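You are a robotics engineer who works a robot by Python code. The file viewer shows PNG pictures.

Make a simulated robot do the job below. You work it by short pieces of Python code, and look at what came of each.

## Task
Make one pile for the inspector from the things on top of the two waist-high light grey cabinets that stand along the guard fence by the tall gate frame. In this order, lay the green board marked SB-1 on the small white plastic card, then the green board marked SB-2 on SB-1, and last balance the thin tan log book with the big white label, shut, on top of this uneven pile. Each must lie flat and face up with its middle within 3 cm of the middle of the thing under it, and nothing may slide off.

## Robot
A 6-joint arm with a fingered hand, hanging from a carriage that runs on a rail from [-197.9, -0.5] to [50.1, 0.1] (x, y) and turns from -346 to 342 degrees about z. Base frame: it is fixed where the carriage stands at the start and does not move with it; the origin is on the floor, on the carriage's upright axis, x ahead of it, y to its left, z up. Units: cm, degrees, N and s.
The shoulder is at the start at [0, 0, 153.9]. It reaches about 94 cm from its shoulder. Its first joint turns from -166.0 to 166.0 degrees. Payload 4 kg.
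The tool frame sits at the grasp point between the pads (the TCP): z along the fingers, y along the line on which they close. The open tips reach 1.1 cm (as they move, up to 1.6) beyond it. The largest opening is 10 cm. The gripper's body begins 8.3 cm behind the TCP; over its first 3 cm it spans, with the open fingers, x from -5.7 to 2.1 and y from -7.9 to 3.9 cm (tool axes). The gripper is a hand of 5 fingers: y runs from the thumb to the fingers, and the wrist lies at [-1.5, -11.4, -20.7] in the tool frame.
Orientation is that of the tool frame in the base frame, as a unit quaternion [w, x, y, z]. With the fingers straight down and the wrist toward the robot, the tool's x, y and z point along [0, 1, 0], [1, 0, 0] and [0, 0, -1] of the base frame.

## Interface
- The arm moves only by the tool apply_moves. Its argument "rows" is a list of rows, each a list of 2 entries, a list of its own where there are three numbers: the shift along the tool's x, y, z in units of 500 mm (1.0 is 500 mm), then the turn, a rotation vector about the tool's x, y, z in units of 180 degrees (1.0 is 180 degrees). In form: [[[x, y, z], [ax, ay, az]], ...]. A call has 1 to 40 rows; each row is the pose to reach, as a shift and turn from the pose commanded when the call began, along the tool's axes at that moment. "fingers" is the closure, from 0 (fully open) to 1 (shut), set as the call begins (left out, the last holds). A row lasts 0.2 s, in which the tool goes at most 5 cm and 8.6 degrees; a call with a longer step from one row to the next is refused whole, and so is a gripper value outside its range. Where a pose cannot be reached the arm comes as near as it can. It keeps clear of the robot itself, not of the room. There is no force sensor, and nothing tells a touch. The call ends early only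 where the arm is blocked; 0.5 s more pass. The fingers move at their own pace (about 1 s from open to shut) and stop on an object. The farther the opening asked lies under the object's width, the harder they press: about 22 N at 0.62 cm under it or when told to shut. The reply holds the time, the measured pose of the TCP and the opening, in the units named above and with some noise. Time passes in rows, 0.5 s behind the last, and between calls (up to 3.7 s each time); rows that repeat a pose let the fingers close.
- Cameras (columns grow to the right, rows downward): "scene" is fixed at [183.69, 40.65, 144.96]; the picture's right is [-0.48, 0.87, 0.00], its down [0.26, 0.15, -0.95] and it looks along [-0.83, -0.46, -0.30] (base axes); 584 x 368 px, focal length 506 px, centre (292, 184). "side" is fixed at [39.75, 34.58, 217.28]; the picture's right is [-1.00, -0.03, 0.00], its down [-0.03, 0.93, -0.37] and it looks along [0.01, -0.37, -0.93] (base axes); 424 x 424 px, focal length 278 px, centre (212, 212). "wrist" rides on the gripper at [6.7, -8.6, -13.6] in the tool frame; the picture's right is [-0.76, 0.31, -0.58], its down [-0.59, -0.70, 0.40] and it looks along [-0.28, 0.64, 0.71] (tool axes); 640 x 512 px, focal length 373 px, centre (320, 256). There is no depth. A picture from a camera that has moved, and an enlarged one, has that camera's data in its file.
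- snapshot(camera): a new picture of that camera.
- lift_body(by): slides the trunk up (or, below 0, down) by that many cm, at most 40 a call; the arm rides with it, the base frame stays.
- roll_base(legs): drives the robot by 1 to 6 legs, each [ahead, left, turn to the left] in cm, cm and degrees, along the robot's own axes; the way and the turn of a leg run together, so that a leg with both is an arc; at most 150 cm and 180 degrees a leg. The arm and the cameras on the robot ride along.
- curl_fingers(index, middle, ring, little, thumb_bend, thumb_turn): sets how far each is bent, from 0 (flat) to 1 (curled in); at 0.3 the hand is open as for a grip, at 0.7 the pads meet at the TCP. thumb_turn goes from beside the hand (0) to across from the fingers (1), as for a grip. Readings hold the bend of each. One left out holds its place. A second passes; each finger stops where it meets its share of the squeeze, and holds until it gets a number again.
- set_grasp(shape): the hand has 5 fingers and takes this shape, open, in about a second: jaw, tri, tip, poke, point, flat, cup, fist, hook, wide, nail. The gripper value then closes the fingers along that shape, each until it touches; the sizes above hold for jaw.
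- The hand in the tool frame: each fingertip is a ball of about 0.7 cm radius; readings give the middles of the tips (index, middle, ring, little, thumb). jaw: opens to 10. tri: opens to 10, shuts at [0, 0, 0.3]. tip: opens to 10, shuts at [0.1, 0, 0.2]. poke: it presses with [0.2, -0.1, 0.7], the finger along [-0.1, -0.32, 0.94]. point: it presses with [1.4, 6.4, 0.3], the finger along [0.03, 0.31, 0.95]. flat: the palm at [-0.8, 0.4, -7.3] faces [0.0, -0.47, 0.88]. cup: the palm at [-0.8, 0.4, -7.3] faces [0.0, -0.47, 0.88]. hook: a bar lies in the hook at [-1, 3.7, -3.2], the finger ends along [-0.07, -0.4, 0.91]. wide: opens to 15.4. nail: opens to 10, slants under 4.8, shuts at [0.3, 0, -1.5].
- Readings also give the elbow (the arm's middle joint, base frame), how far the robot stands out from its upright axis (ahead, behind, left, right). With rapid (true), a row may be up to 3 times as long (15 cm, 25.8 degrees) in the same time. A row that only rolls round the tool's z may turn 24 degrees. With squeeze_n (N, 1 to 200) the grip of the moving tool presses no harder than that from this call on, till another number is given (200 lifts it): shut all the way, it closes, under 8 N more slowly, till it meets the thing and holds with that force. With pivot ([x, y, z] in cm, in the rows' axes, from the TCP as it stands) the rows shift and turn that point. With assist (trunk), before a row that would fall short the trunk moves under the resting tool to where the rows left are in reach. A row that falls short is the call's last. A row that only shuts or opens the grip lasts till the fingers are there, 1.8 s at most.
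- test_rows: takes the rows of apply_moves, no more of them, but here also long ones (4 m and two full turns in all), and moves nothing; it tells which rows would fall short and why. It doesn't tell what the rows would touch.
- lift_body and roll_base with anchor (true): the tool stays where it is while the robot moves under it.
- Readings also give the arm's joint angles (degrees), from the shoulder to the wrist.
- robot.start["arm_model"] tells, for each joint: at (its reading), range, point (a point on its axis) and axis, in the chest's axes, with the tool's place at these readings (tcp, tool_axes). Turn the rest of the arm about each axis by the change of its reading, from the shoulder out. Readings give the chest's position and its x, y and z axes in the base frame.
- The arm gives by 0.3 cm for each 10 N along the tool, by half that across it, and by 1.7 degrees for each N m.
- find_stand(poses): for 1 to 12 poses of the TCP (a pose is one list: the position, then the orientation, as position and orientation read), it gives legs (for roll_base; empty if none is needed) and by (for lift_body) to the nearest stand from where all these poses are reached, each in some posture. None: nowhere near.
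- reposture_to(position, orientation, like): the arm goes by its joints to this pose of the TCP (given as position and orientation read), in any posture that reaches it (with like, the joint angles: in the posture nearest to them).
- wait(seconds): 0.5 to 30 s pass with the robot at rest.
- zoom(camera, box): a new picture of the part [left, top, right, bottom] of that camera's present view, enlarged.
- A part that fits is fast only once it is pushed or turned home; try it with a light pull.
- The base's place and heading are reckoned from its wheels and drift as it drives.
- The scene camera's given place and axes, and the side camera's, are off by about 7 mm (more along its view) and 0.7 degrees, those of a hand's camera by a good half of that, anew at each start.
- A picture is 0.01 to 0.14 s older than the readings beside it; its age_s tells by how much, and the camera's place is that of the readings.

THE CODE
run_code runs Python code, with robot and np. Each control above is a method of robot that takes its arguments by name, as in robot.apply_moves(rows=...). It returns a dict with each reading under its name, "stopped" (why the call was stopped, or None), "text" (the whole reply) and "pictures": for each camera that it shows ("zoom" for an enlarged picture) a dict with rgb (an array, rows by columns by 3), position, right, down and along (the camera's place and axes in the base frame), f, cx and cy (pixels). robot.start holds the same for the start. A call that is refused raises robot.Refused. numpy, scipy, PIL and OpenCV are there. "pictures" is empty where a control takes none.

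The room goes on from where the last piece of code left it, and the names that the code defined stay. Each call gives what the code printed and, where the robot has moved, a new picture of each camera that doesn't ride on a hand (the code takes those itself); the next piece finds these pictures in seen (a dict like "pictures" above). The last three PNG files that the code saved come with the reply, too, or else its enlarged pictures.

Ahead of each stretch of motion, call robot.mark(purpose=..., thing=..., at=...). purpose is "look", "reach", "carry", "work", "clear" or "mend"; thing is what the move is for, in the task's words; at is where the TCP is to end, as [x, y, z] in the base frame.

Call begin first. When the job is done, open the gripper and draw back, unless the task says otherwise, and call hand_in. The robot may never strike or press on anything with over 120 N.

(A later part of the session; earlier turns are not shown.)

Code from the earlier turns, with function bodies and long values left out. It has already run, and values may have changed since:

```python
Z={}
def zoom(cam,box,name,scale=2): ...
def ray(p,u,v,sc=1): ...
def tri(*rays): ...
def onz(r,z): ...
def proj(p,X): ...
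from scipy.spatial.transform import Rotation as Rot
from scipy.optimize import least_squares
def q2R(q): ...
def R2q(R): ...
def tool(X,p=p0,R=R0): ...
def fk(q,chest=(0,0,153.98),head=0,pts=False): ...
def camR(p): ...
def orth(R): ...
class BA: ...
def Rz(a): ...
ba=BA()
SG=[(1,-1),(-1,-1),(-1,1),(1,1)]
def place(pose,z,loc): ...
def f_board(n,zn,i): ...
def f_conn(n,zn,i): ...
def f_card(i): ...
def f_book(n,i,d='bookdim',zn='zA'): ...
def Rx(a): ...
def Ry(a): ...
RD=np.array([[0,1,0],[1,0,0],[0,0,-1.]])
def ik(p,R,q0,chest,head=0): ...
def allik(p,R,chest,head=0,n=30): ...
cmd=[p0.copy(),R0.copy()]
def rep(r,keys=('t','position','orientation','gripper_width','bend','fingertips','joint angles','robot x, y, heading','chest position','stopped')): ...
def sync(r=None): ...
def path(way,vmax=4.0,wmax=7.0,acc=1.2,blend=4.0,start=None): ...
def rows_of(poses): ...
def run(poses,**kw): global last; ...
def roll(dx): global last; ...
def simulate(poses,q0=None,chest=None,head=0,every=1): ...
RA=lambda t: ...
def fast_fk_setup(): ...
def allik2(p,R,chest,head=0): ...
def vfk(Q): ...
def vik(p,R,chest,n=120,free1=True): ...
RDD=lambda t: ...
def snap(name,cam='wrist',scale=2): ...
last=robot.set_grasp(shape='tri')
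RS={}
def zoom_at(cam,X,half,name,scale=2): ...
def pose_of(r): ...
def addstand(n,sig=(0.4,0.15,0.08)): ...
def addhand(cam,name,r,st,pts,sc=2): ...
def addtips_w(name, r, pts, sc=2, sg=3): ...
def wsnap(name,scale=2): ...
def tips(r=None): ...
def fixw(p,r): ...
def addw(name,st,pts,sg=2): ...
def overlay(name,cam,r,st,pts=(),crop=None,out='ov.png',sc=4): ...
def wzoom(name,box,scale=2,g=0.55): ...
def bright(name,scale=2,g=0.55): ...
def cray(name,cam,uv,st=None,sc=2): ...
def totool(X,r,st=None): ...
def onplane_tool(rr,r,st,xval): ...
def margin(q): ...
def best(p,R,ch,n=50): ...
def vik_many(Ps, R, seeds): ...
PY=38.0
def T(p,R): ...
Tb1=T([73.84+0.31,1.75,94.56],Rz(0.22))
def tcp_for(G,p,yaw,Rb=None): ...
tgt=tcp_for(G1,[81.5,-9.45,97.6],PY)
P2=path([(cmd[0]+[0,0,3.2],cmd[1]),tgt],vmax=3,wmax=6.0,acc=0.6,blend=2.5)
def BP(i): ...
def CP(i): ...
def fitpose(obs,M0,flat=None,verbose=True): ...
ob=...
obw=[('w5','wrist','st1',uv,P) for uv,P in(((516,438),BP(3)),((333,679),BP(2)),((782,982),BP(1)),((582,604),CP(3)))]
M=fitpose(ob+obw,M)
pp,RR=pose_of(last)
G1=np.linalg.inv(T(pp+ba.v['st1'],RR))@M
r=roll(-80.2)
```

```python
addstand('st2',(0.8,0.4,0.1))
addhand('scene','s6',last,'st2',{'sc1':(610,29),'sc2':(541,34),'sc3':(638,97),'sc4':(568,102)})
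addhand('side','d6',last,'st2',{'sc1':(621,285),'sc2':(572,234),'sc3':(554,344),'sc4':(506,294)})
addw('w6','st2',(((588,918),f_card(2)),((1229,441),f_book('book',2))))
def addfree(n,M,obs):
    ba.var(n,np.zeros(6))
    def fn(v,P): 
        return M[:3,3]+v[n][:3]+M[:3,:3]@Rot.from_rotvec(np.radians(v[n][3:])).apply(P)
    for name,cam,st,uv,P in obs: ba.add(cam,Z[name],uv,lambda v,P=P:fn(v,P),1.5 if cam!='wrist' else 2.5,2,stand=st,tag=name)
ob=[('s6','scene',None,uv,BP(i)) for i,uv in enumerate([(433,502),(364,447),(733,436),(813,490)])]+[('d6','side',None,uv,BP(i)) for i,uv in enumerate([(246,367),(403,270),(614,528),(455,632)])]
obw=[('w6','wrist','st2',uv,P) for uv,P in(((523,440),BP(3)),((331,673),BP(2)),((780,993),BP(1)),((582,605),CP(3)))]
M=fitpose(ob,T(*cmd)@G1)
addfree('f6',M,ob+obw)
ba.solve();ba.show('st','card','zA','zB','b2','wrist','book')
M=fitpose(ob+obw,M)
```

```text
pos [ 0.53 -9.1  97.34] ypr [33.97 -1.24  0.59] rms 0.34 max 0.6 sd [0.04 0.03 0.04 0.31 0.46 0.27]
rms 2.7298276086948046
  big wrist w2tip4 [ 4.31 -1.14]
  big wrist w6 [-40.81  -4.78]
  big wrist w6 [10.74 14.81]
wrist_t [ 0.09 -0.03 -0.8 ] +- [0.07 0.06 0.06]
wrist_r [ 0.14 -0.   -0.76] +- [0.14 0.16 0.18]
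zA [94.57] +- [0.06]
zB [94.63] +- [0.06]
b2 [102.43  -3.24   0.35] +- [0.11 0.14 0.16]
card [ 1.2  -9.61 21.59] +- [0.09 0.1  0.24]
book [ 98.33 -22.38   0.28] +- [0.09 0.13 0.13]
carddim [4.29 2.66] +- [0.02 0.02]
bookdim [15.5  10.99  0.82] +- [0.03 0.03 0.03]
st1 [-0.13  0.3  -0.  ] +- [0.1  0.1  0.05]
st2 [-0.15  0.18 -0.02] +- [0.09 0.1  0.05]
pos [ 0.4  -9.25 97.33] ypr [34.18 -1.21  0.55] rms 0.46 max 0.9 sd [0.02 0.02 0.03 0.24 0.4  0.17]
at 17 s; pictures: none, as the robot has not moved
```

```python
cw=ba.cam('wrist',Z['w6'],stand='st2')
print([proj(cw,f_card(i)(ba.v))*2 for i in range(4)]);print([proj(cw,f_book('book',i)(ba.v))*2 for i in range(4)]);print([proj(cw,f_board('b2','zA',i)(ba.v))*2 for i in range(4)])
ba.obs=[o for o in ba.obs if not(o[6]=='w6' and (abs(o[2][0]-294)<1 or o[2][0]>600))]
ba.add('wrist',Z['w6'],(588,918),f_card(1),2.5,2,stand='st2',tag='w6')
ba.solve();ba.show('st','card','zA','zB','b2','wrist','book')
M=fitpose(ob+obw,M)
```

```text
[array([737.35, 693.88]), array([590.19, 920.94]), array([450.41, 764.03]), array([633.58, 572.27])]
[array([1379.92,  564.78]), array([1360.88,  640.97]), array([1229.69,  439.33]), array([1276.22,  410.13])]
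[array([1253.22,  406.96]), array([1241.41,  413.38]), array([1179.35,  319.3 ]), array([1194.35,  318.38])]
rms 0.6590983061877818
  big wrist w2tip4 [ 3.85 -1.41]
wrist_t [ 0.21  0.   -0.85] +- [0.07 0.06 0.06]
wrist_r [ 0.23 -0.29 -0.75] +- [0.14 0.16 0.18]
zA [94.57] +- [0.06]
zB [94.62] +- [0.06]
b2 [102.46  -3.25   0.32] +- [0.11 0.14 0.16]
card [ 1.21 -9.55 21.35] +- [0.09 0.1  0.23]
book [ 98.35 -22.39   0.27] +- [0.09 0.13 0.13]
carddim [4.28 2.67] +- [0.02 0.02]
bookdim [15.5  10.98  0.81] +- [0.03 0.03 0.03]
st1 [-0.1   0.28  0.01] +- [0.1  0.1  0.05]
st2 [-0.13  0.19 -0.02] +- [0.09 0.1  0.05]
pos [ 0.42 -9.23 97.34] ypr [34.22 -1.19  0.52] rms 0.35 max 0.6 sd [0.02 0.02 0.03 0.24 0.4  0.17]
at 17 s; pictures: none, as the robot has not moved
```

```python
def delta_pose(M,Mt,st):
    """TCP command that takes the held thing from M to Mt (both in the fit's world)"""
    pp,RR=cmd;X=Mt@np.linalg.inv(M)@T(pp+ba.v[st],RR);return X[:3,3]-ba.v[st],X[:3,:3]
Mt=T([1.21,-9.55,94.70],Rz(PY));tg=delta_pose(M,Mt,'st2');print(tg[0])
r=run(path([(tg[0]+[0,0,0.9],tg[1]),tg],vmax=0.9,wmax=2.5,acc=0.35,blend=0.8));rep(r)
wsnap('w7');zoom_at('scene',[1,-9,99],31,'s7');zoom_at('side',[1,-9,97],36,'d7')
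```

```text
[ 0.47 -8.61 96.1 ]
rows 6 err [-0.04  0.03  0.  ] [-0.13 -0.21 -0.21] stopped None
t 18.8
position [0.43, -8.58, 96.1]
orientation [-0.013, 0.407, 0.913, -0.003]
gripper_width 0.72
bend [0.67, 0.69, 1.0, 1.0, 0.66, 1.0]
fingertips [[0.79, 1.05, 0.28], [-0.99, 0.9, 0.4], [-2.27, -1.86, -5.51], [-3.23, -1.73, -6.25], [0.0, -1.43, 0.24]]
joint angles [29.3, 29.0, 0.0, 55.7, -66.0, -52.0, -6.0]
robot x, y, heading [-52.48, 0.33, 0.4]
chest position [-52.75, -0.06, 153.92]
stopped None
at 19 s; pictures: scene, side, w7.png, s7.png, d7.png
```

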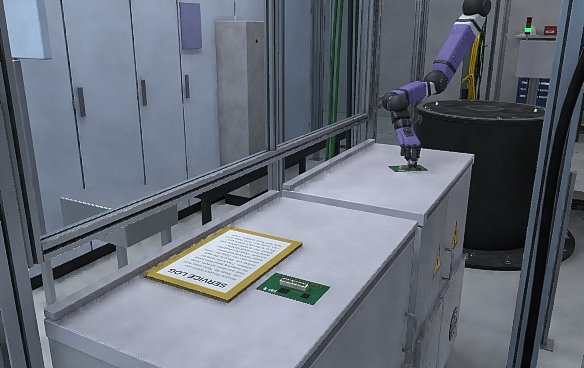

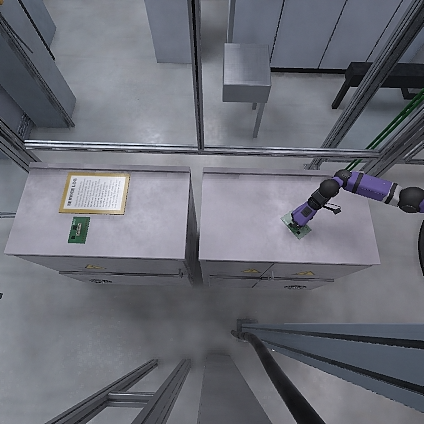

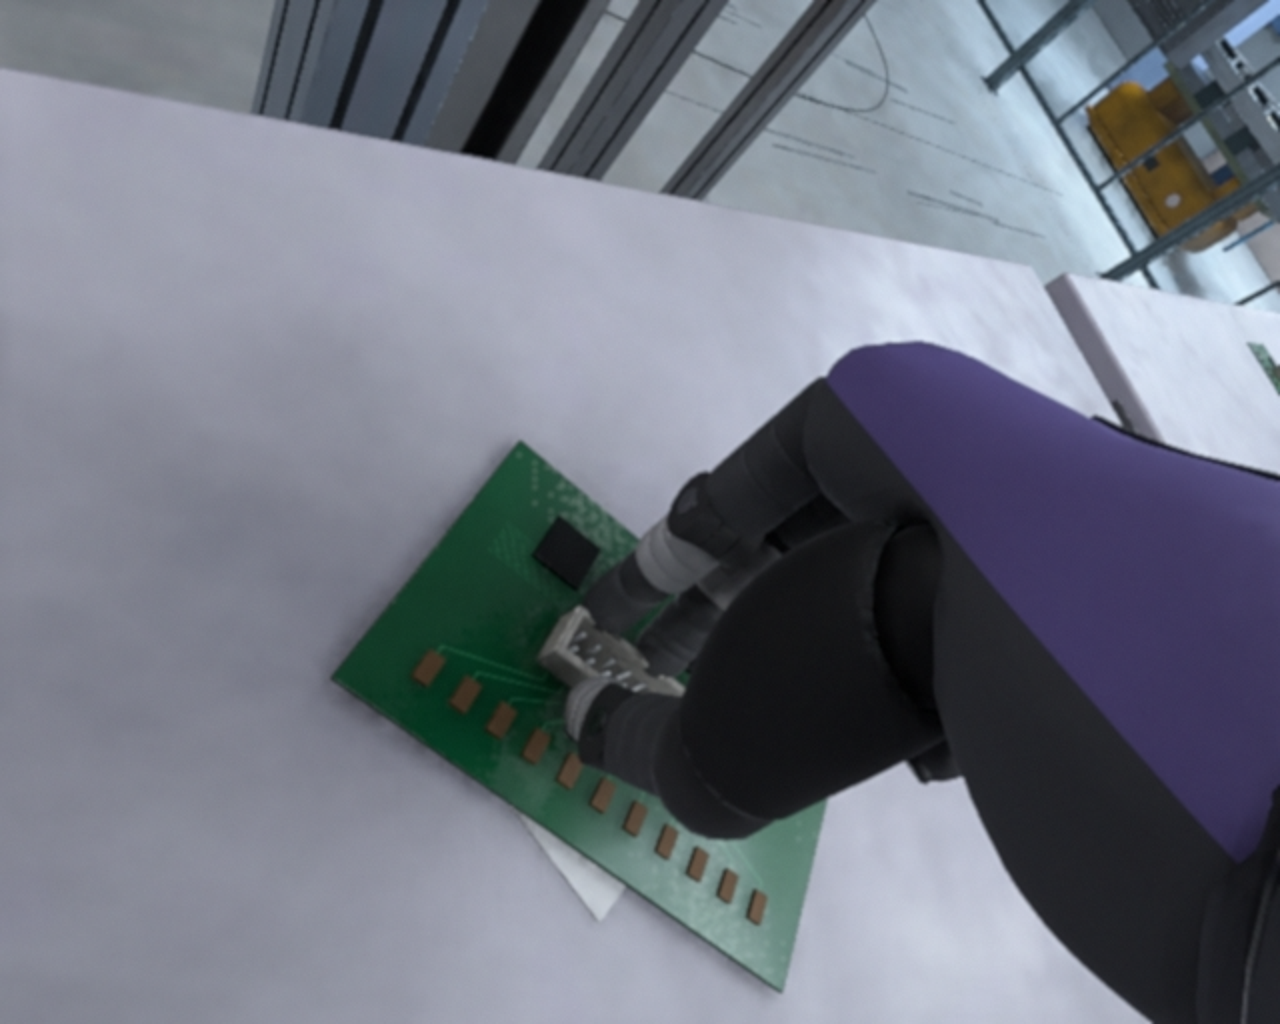

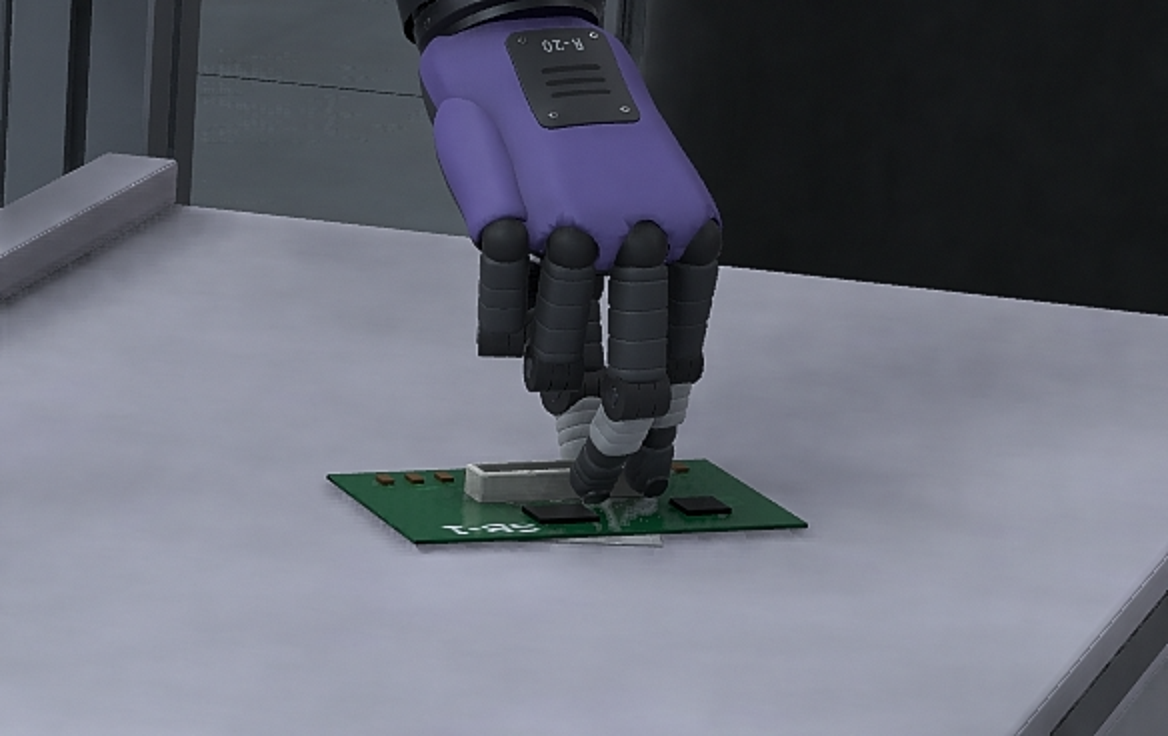

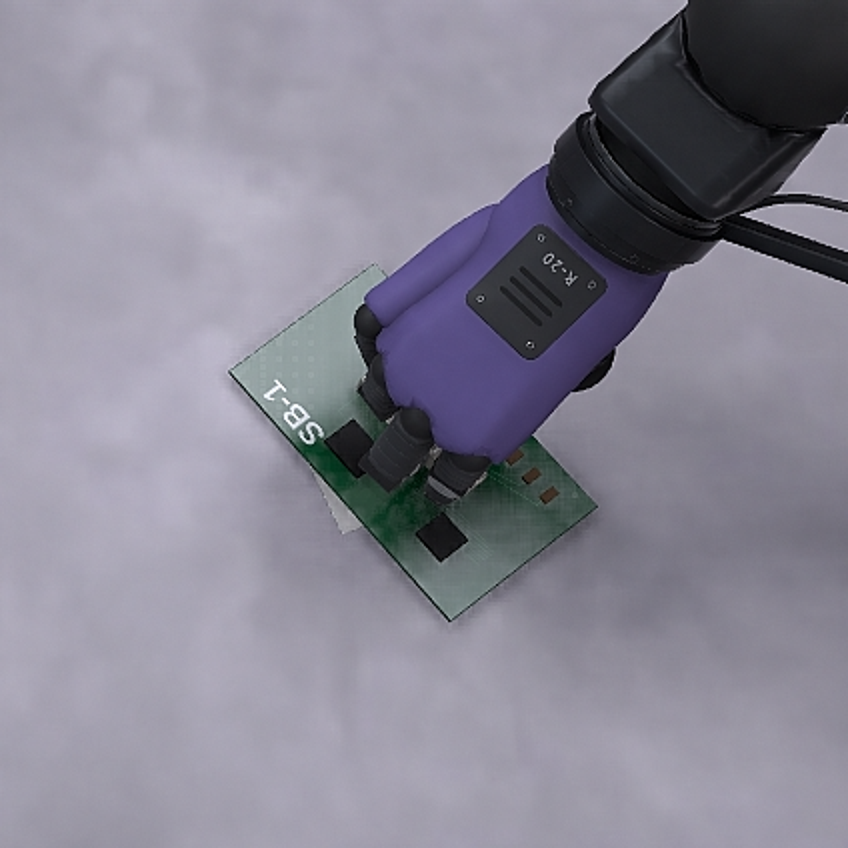

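```python
robot.mark(purpose='clear',thing='green board SB-1',at=[0.6,-2.2,100.3])
RG=Rz(0.3)@RD@Ry(1)
P=[tuple(cmd)]*2+path([(cmd[0]+[0,0,3.4],cmd[1]),((0.6,-2.2,100.3),RG)],vmax=3,wmax=6.5,acc=0.7,blend=1.6)
r=run(P,fingers=0.76);rep(r)
wsnap('w8');zoom_at('scene',[1,-9,99],31,'s8');zoom_at('side',[1,-9,97],36,'d8')
```

```text
rows 14 err [ 0.01 -0.03 -0.03] [-0.11  0.08 -0.06] stopped None
t 23.0
position [0.61, -2.23, 100.27]
orientation [-0.006, 0.706, 0.709, 0.005]
gripper_width 2.22
bend [0.59, 0.6, 0.93, 0.96, 0.6, 1.0]
fingertips [[0.84, 1.72, 0.38], [-0.81, 1.94, 0.38], [-2.43, -1.61, -4.09], [-3.23, -1.67, -4.9], [-0.1, -2.0, 0.28]]
joint angles [8.3, 8.9, 0.0, 93.1, -13.3, -64.9, 6.1]
robot x, y, heading [-52.48, 0.33, 0.4]
chest position [-52.74, -0.06, 153.92]
stopped None
at 23 s; pictures: scene, side, w8.png, s8.png, d8.png
```

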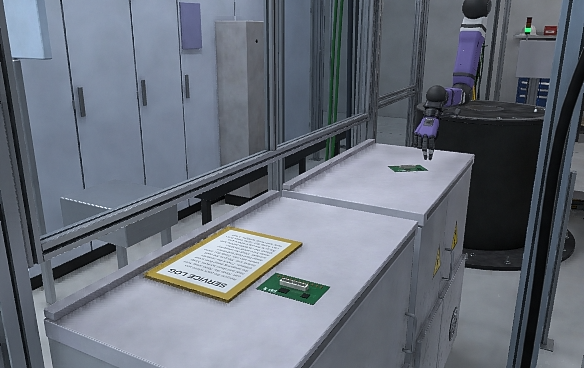

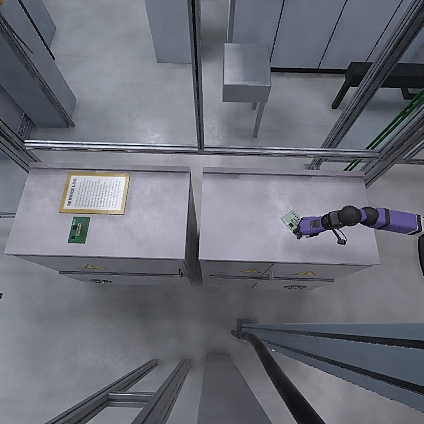

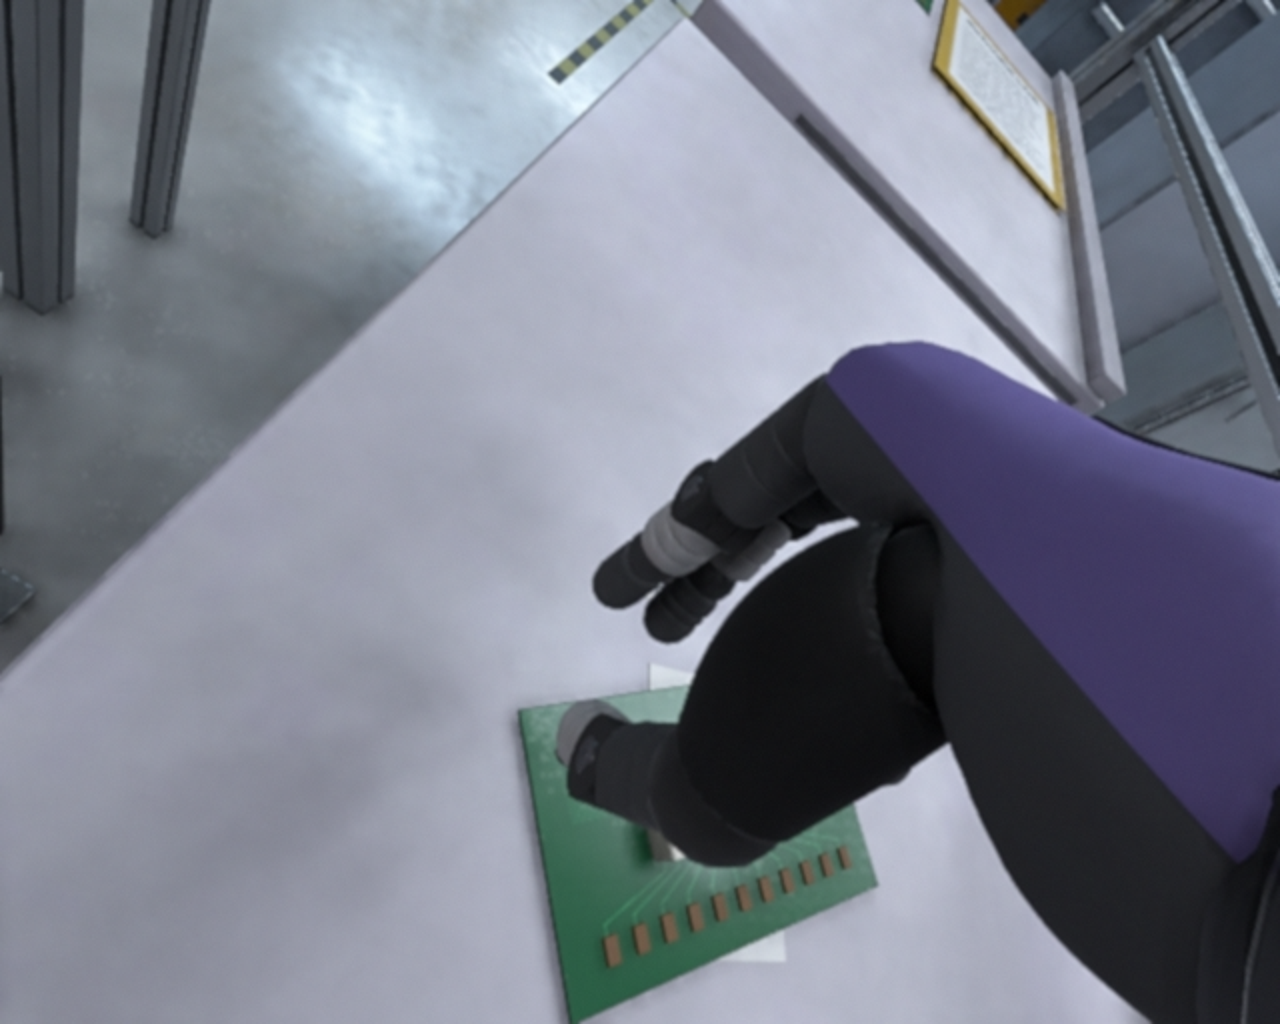

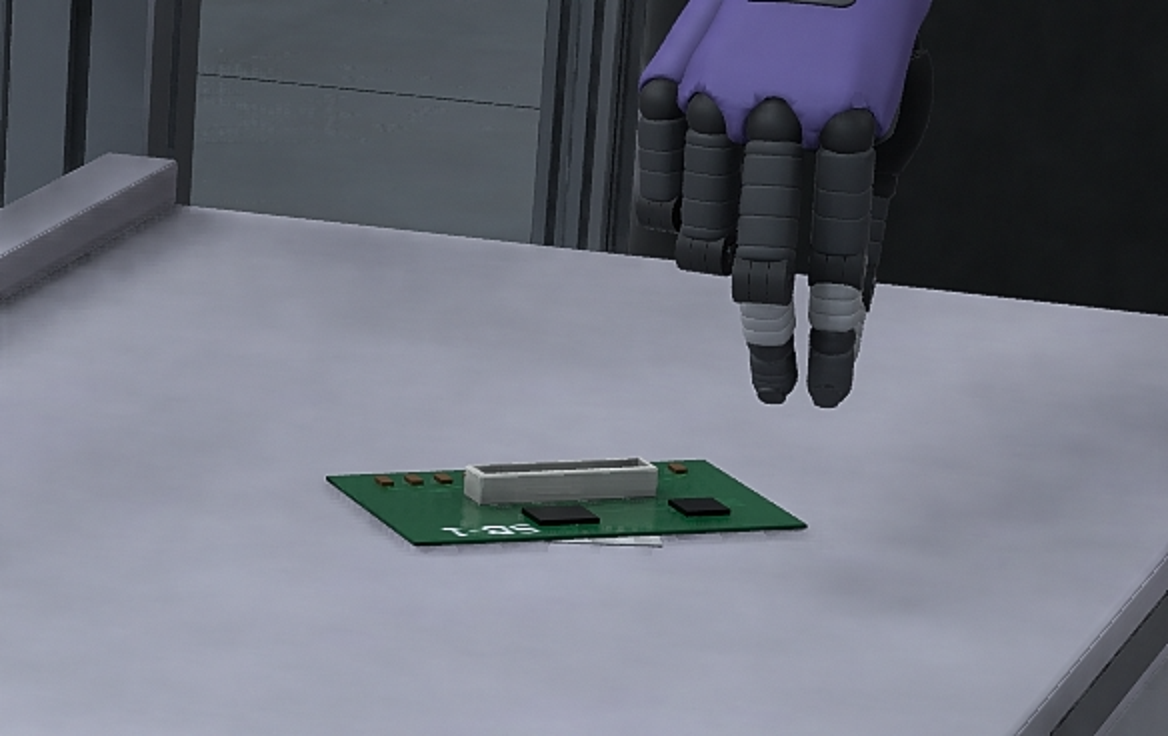

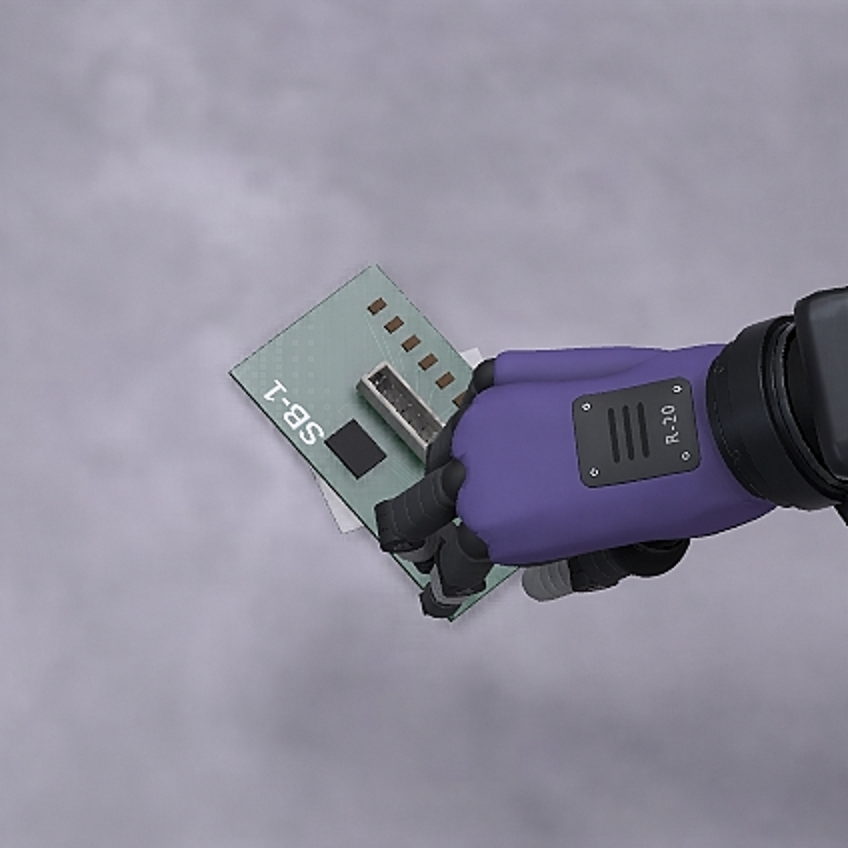

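```python
RS['h8']=last
addhand('side','d8',last,'st2',{'sc1':(685,456),'sc2':(677,389),'sc3':(594,472),'sc4':(586,406)})
ba.var('p1',[1.21,-9.55,38])
def f_loc(n,z,P): return lambda v:place(v[n],v['zB'][0]+z,P)
addw('w8','st2',(((519,710),f_loc('p1',.08,BP(3))),((878,884),f_loc('p1',.08,BP(1))),((650,662),f_card(3)),((786,962),f_card(1))))
for i,uv in enumerate([(413,542),(326,477),(705,460),(807,525)]): ba.add('scene',Z['s8'],uv,f_loc('p1',.08,BP(i)),1.5,2,tag='s8')
robot.mark(purpose='reach',thing='green board SB-2',at=[102.3,-2.1,95.95])
r=roll(101.3)
wsnap('w9');zoom_at('scene',[102.3,-3,99],36,'s9');zoom_at('side',[1,-9,97],25,'d9')
```

```text
t: 28.3
position: [102.09, -0.81, 100.23]
orientation: [-0.006, 0.698, 0.716, 0.005]
gripper_width: 2.22
shape: tri
bend: [0.59, 0.6, 0.93, 0.96, 0.6, 1.0]
fingertips: [[0.84, 1.72, 0.38], [-0.81, 1.94, 0.38], [-2.43, -1.61, -4.09], [-3.23, -1.67, -4.9], [-0.1, -2.0, 0.28]]
joint angles: [8.4, 9.0, 0.0, 93.0, -13.4, -64.9, 6.2]
elbow: [57.95, -1.04, 117.85]
trunk travel left (down, up): [-49.2, 10.8]
robot x, y, heading: [48.63, 0.04, 2.0]
stands out: [58.8, 9.4, 9.4, 11.0]
chest position: [48.69, 0.09, 153.91]
chest axes: [[0.9996, 0.0292, -0.0001], [-0.0292, 0.9996, -0.0001], [0.0001, 0.0001, 1.0]]
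at 28 s; pictures: scene, side, w9.png, s9.png, d9.png
```

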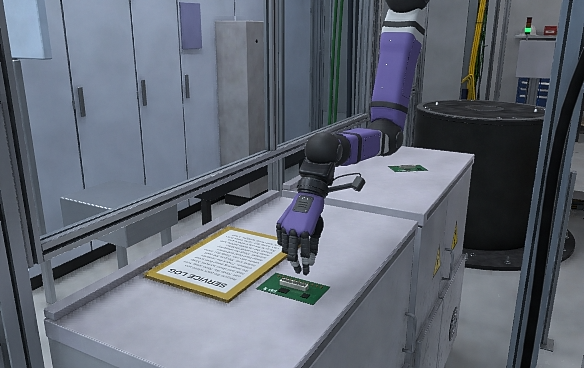

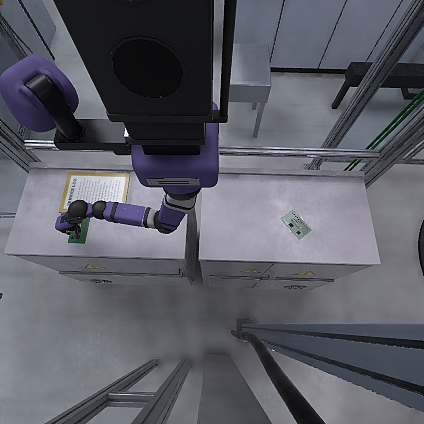

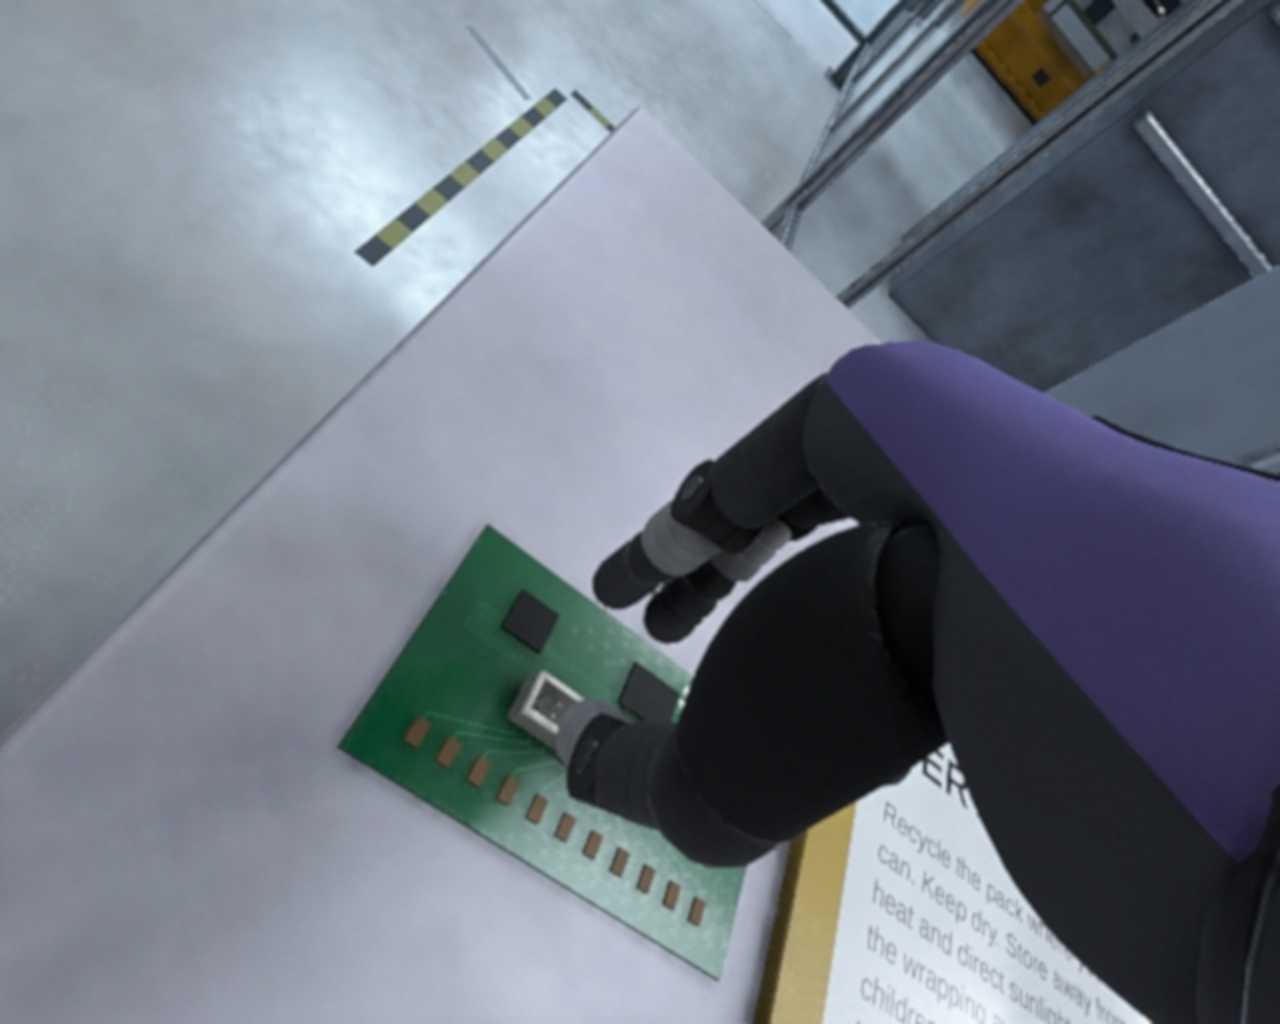

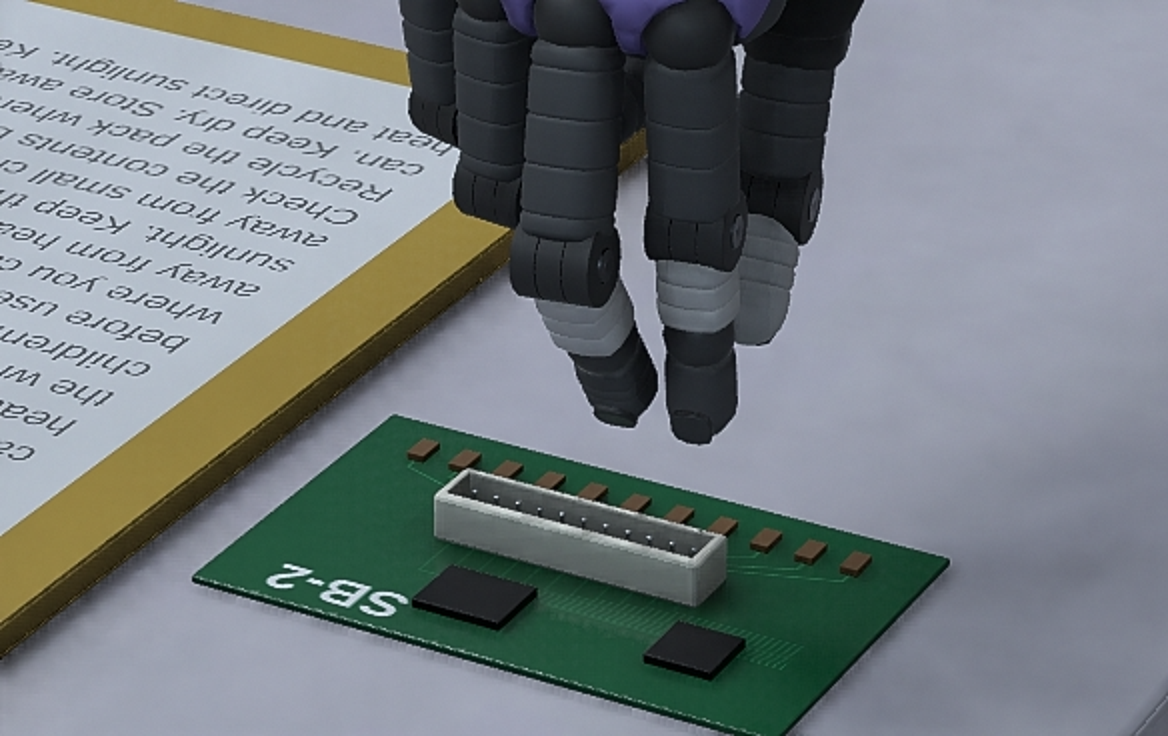

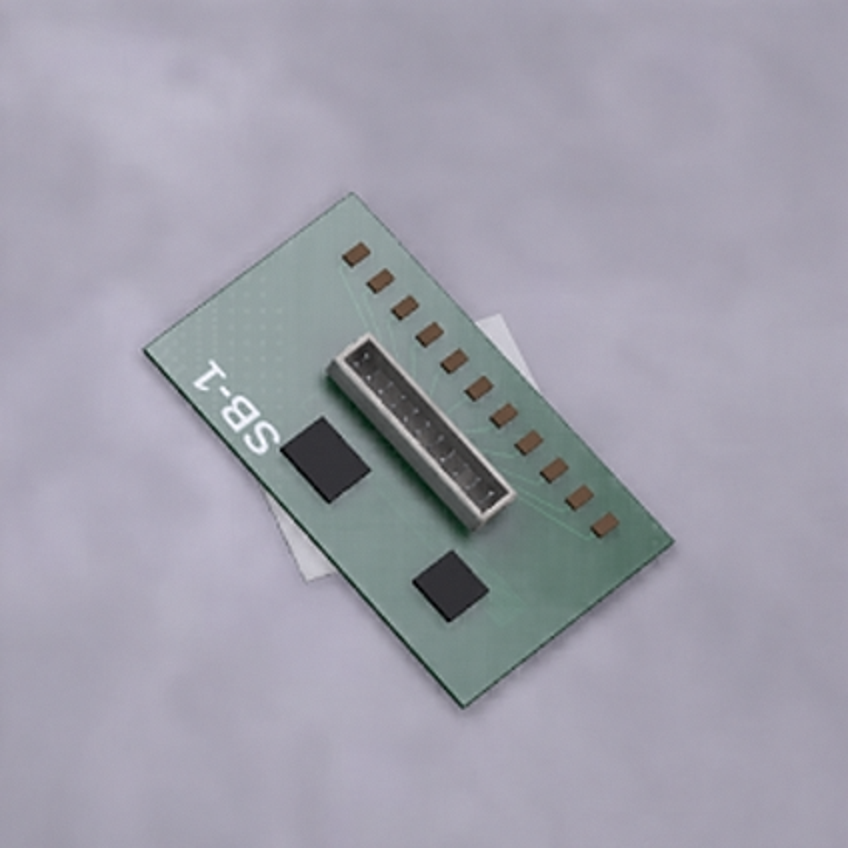

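```python
for i,uv in enumerate([(144,349),(352,192),(676,541),(465,706)]): ba.add('side',Z['d9'],uv,f_loc('p1',.08,BP(i)),1.7,2,tag='d9')
for i,uv in enumerate([(336,361),(368,334),(519,494),(485,521)]): ba.add('side',Z['d9'],uv,f_loc('p1',.08,CP(i)),3,2,tag='d9c')
for i,uv in((1,(499,314)),(3,(307,581))): ba.add('side',Z['d9'],uv,f_card(i),2,2,tag='d9card')
ba.solve();ba.show('p1','card','zA','zB','b2','st')
ba.var('zero',np.zeros(3),1e-3)
o3=[('w3','wrist',None,uv,P) for uv,P in(((506,440),BP(3)),((335,693),BP(2)),((802,969),BP(1)),((580,603),CP(3)))]
M3=fitpose(o3,Tb1);M3=fitpose(o3,Tb1,flat=94.56)
Gref=np.linalg.inv(T(*pose_of(RS['w3'])))@M3;print(Gref)
o9=[('w9','wrist',None,uv,P) for uv,P in(((488,525),BP(3)),((339,746),BP(2)),((718,980),BP(1)),((543,671),CP(3)),((520,709),CP(2)))]
M9=fitpose(o9,T([102.4,-3.3,94.56],np.eye(3)));M9=fitpose(o9,M9,flat=94.56)
X=M9@np.linalg.inv(Gref);print(X)
```

```text
rms 0.6465942143558256
  big wrist w2tip4 [ 3.85 -1.37]
zA [94.58] +- [0.06]
zB [94.59] +- [0.06]
b2 [102.47  -3.22   0.35] +- [0.1  0.13 0.15]
card [ 1.17 -9.56 21.4 ] +- [0.08 0.09 0.22]
carddim [4.29 2.68] +- [0.02 0.01]
st1 [-0.09  0.31  0.02] +- [0.09 0.09 0.05]
st2 [-0.16  0.17 -0.02] +- [0.08 0.09 0.05]
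p1 [ 1.14 -9.56 38.71] +- [0.08 0.09 0.19]
pos [74.16  1.79 94.65] ypr [ 0.6   0.33 -0.27] rms 0.16 max 0.3 sd [0.06 0.04 0.07 1.1  1.37 0.35]
pos [74.2   1.77 94.56] ypr [0.64 0.   0.  ] rms 0.67 max 1.4 sd [0.03 0.02 0.23]
[[ 0.01  1.    0.03 -1.46]
 [ 1.   -0.01  0.    0.13]
 [ 0.    0.03 -1.    1.33]
 [ 0.    0.    0.    1.  ]]
pos [102.48  -3.56  94.43] ypr [ 0.04 -0.31 -0.9 ] rms 0.35 max 0.7 sd [0.06 0.05 0.11 1.15 1.51 0.36]
pos [102.42  -3.51  94.56] ypr [0.31 0.   0.  ] rms 0.55 max 1.2 sd [0.03 0.03 0.27]
[[  0.     1.     0.   102.29]
 [  1.    -0.     0.03  -2.09]
 [  0.03   0.    -1.    95.94]
 [  0.     0.     0.     1.  ]]
at 28 s; pictures: none, as the robot has not moved
```

```python
RG=Rz(0.2)@RD@Ry(1.5)
tg=(np.array([102.26,-2.12,95.93]),RG)
r=run(path([(tg[0]+[0,0,1.8],RG),tg],vmax=1.3,wmax=3,acc=0.45,blend=1.0));rep(r);print(tips())
wsnap('w10');zoom_at('scene',[102.3,-3,97],36,'s10')
```

```text
rows 6 err [ 0.1  -0.1   0.08] [ 0.04 -0.09  0.12] stopped None
t 29.9
position [102.36, -2.22, 96.01]
orientation [-0.009, 0.705, 0.709, 0.01]
gripper_width 2.22
bend [0.59, 0.6, 0.93, 0.96, 0.6, 1.0]
fingertips [[0.84, 1.72, 0.38], [-0.81, 1.94, 0.38], [-2.43, -1.61, -4.09], [-3.23, -1.67, -4.9], [-0.1, -2.0, 0.28]]
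joint angles [9.7, 9.0, 0.0, 85.4, -11.4, -57.1, 4.0]
robot x, y, heading [48.65, 0.04, 2.0]
chest position [48.72, 0.09, 153.91]
stopped None
[[104.08  -1.36  95.66]
 [104.31  -3.01  95.61]
 [100.76  -4.77 100.03]
 [100.7   -5.59 100.82]
 [100.36  -2.32  95.72]]
at 30 s; pictures: scene, side, w10.png, s10.png
```

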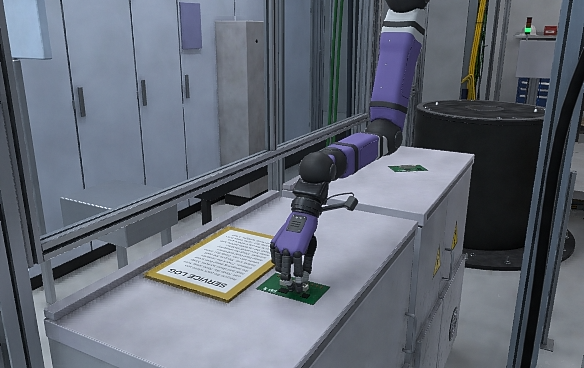

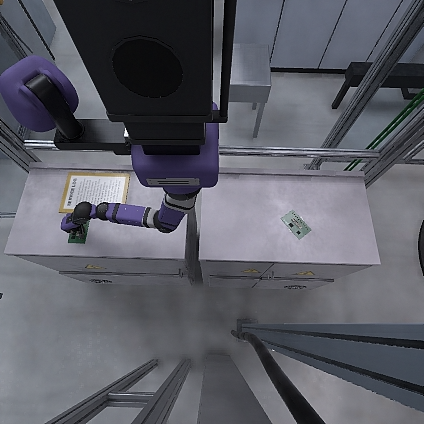

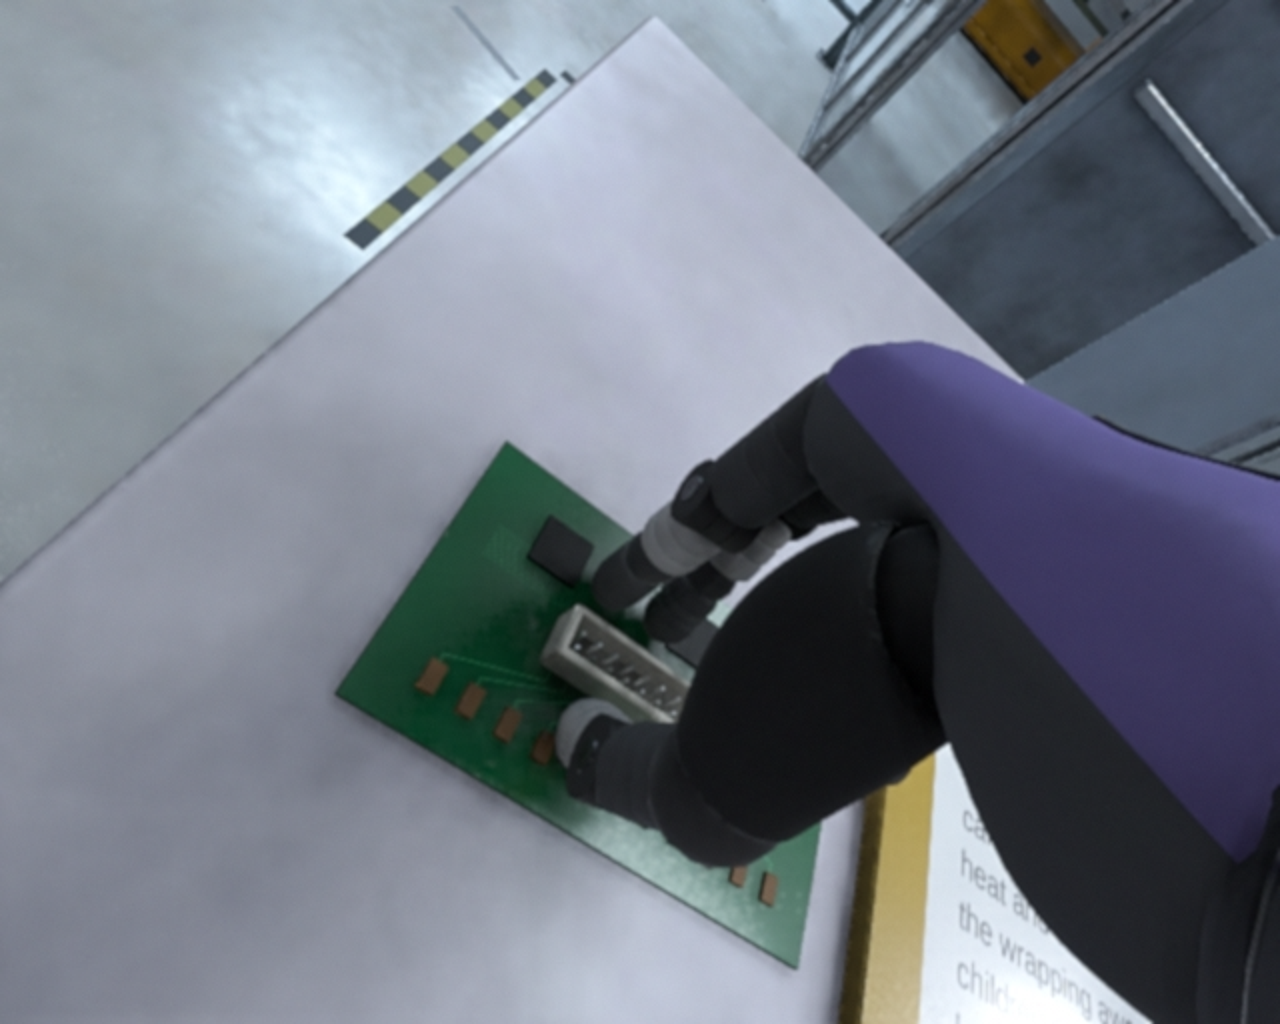

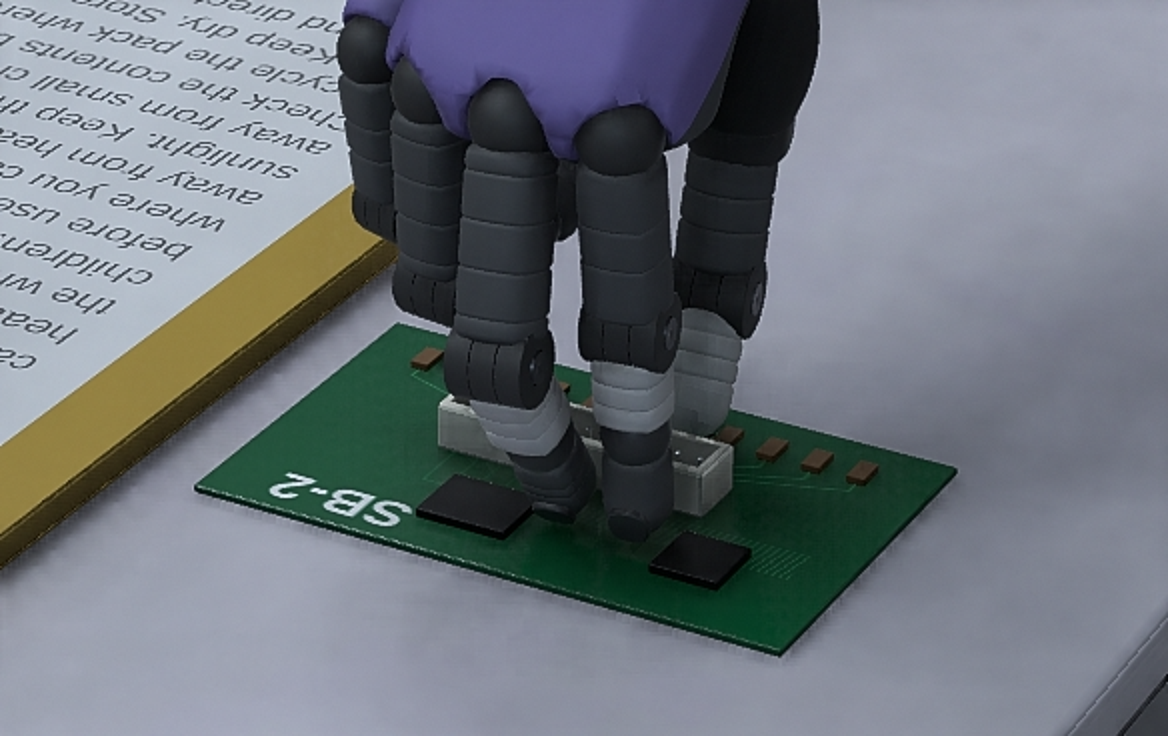

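```python
r=run([tuple(cmd)],fingers=1.0,squeeze_n=10);rep(r,('gripper_width','fingertips'))
if 0.6<r['gripper_width']<1.6:
    G2=np.linalg.inv(T(*cmd))@M9
    tgt=tcp_for(G2,[102.4,-9.3,98.6],38.7+2.5)
    P=path([(cmd[0]+[0,0,4.0],cmd[1]),tgt],vmax=3,wmax=6.0,acc=0.6,blend=2.0)
    simulate(P,head=1.7,every=4)
    robot.mark(purpose='carry',thing='green board SB-2',at=[0.4,-8.6,97.3])
    r=run(P);rep(r)
    wsnap('w11');zoom_at('scene',[102.3,-9,101],45,'s11')
```

```text
rows 1 err [ 0.1 -0.1  0.1] [ 0.04 -0.09  0.12] stopped None
gripper_width 1.26
fingertips [[0.81, 1.06, 0.29], [-0.94, 1.1, 0.41], [-2.49, -1.69, -4.3], [-3.27, -1.66, -5.15], [0.01, -1.53, 0.3]]
0 [102.26  -2.12  96.5 ] [ 10.   9.  86. -12. -58.   4.] e0.00 elbow [ 58.  -1. 118.] j4 [ 83.  -5. 116.] j5 [ 91.  -4. 117.]
4 [102.06  -3.5   99.94] [ 18.  12.  89. -36. -62.  13.] e0.00 elbow [ 60.  -3. 118.] j4 [ 84. -10. 119.] j5 [ 91.  -7. 121.]
8 [101.58  -6.9   99.96] [ 29.  23.  73. -69. -56.  13.] e0.00 elbow [ 65.  -8. 121.] j4 [ 87. -20. 120.] j5 [ 93. -15. 121.]
12 [101.37  -8.36  99.97] [ 32.  29.  64. -77. -54.   7.] e0.00 elbow [ 67. -10. 123.] j4 [ 89. -23. 121.] j5 [ 94. -17. 121.]
rows 13 err [ 0.12 -0.07  0.07] [ 0.02 -0.12 -0.12] stopped None
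t 34.0
position [101.49, -8.43, 100.04]
orientation [-0.011, 0.415, 0.91, 0.006]
gripper_width 0.89
bend [0.68, 0.68, 1.0, 1.0, 0.65, 1.0]
fingertips [[0.92, 0.96, 0.3], [-0.92, 0.99, 0.29], [-2.29, -1.94, -5.37], [-3.15, -1.69, -6.17], [-0.01, -1.37, 0.3]]
joint angles [31.8, 28.7, 0.0, 64.0, -76.4, -53.6, 6.6]
robot x, y, heading [48.65, 0.04, 2.0]
chest position [48.72, 0.1, 153.91]
stopped None
at 34 s; pictures: scene, side, w11.png, s11.png
```

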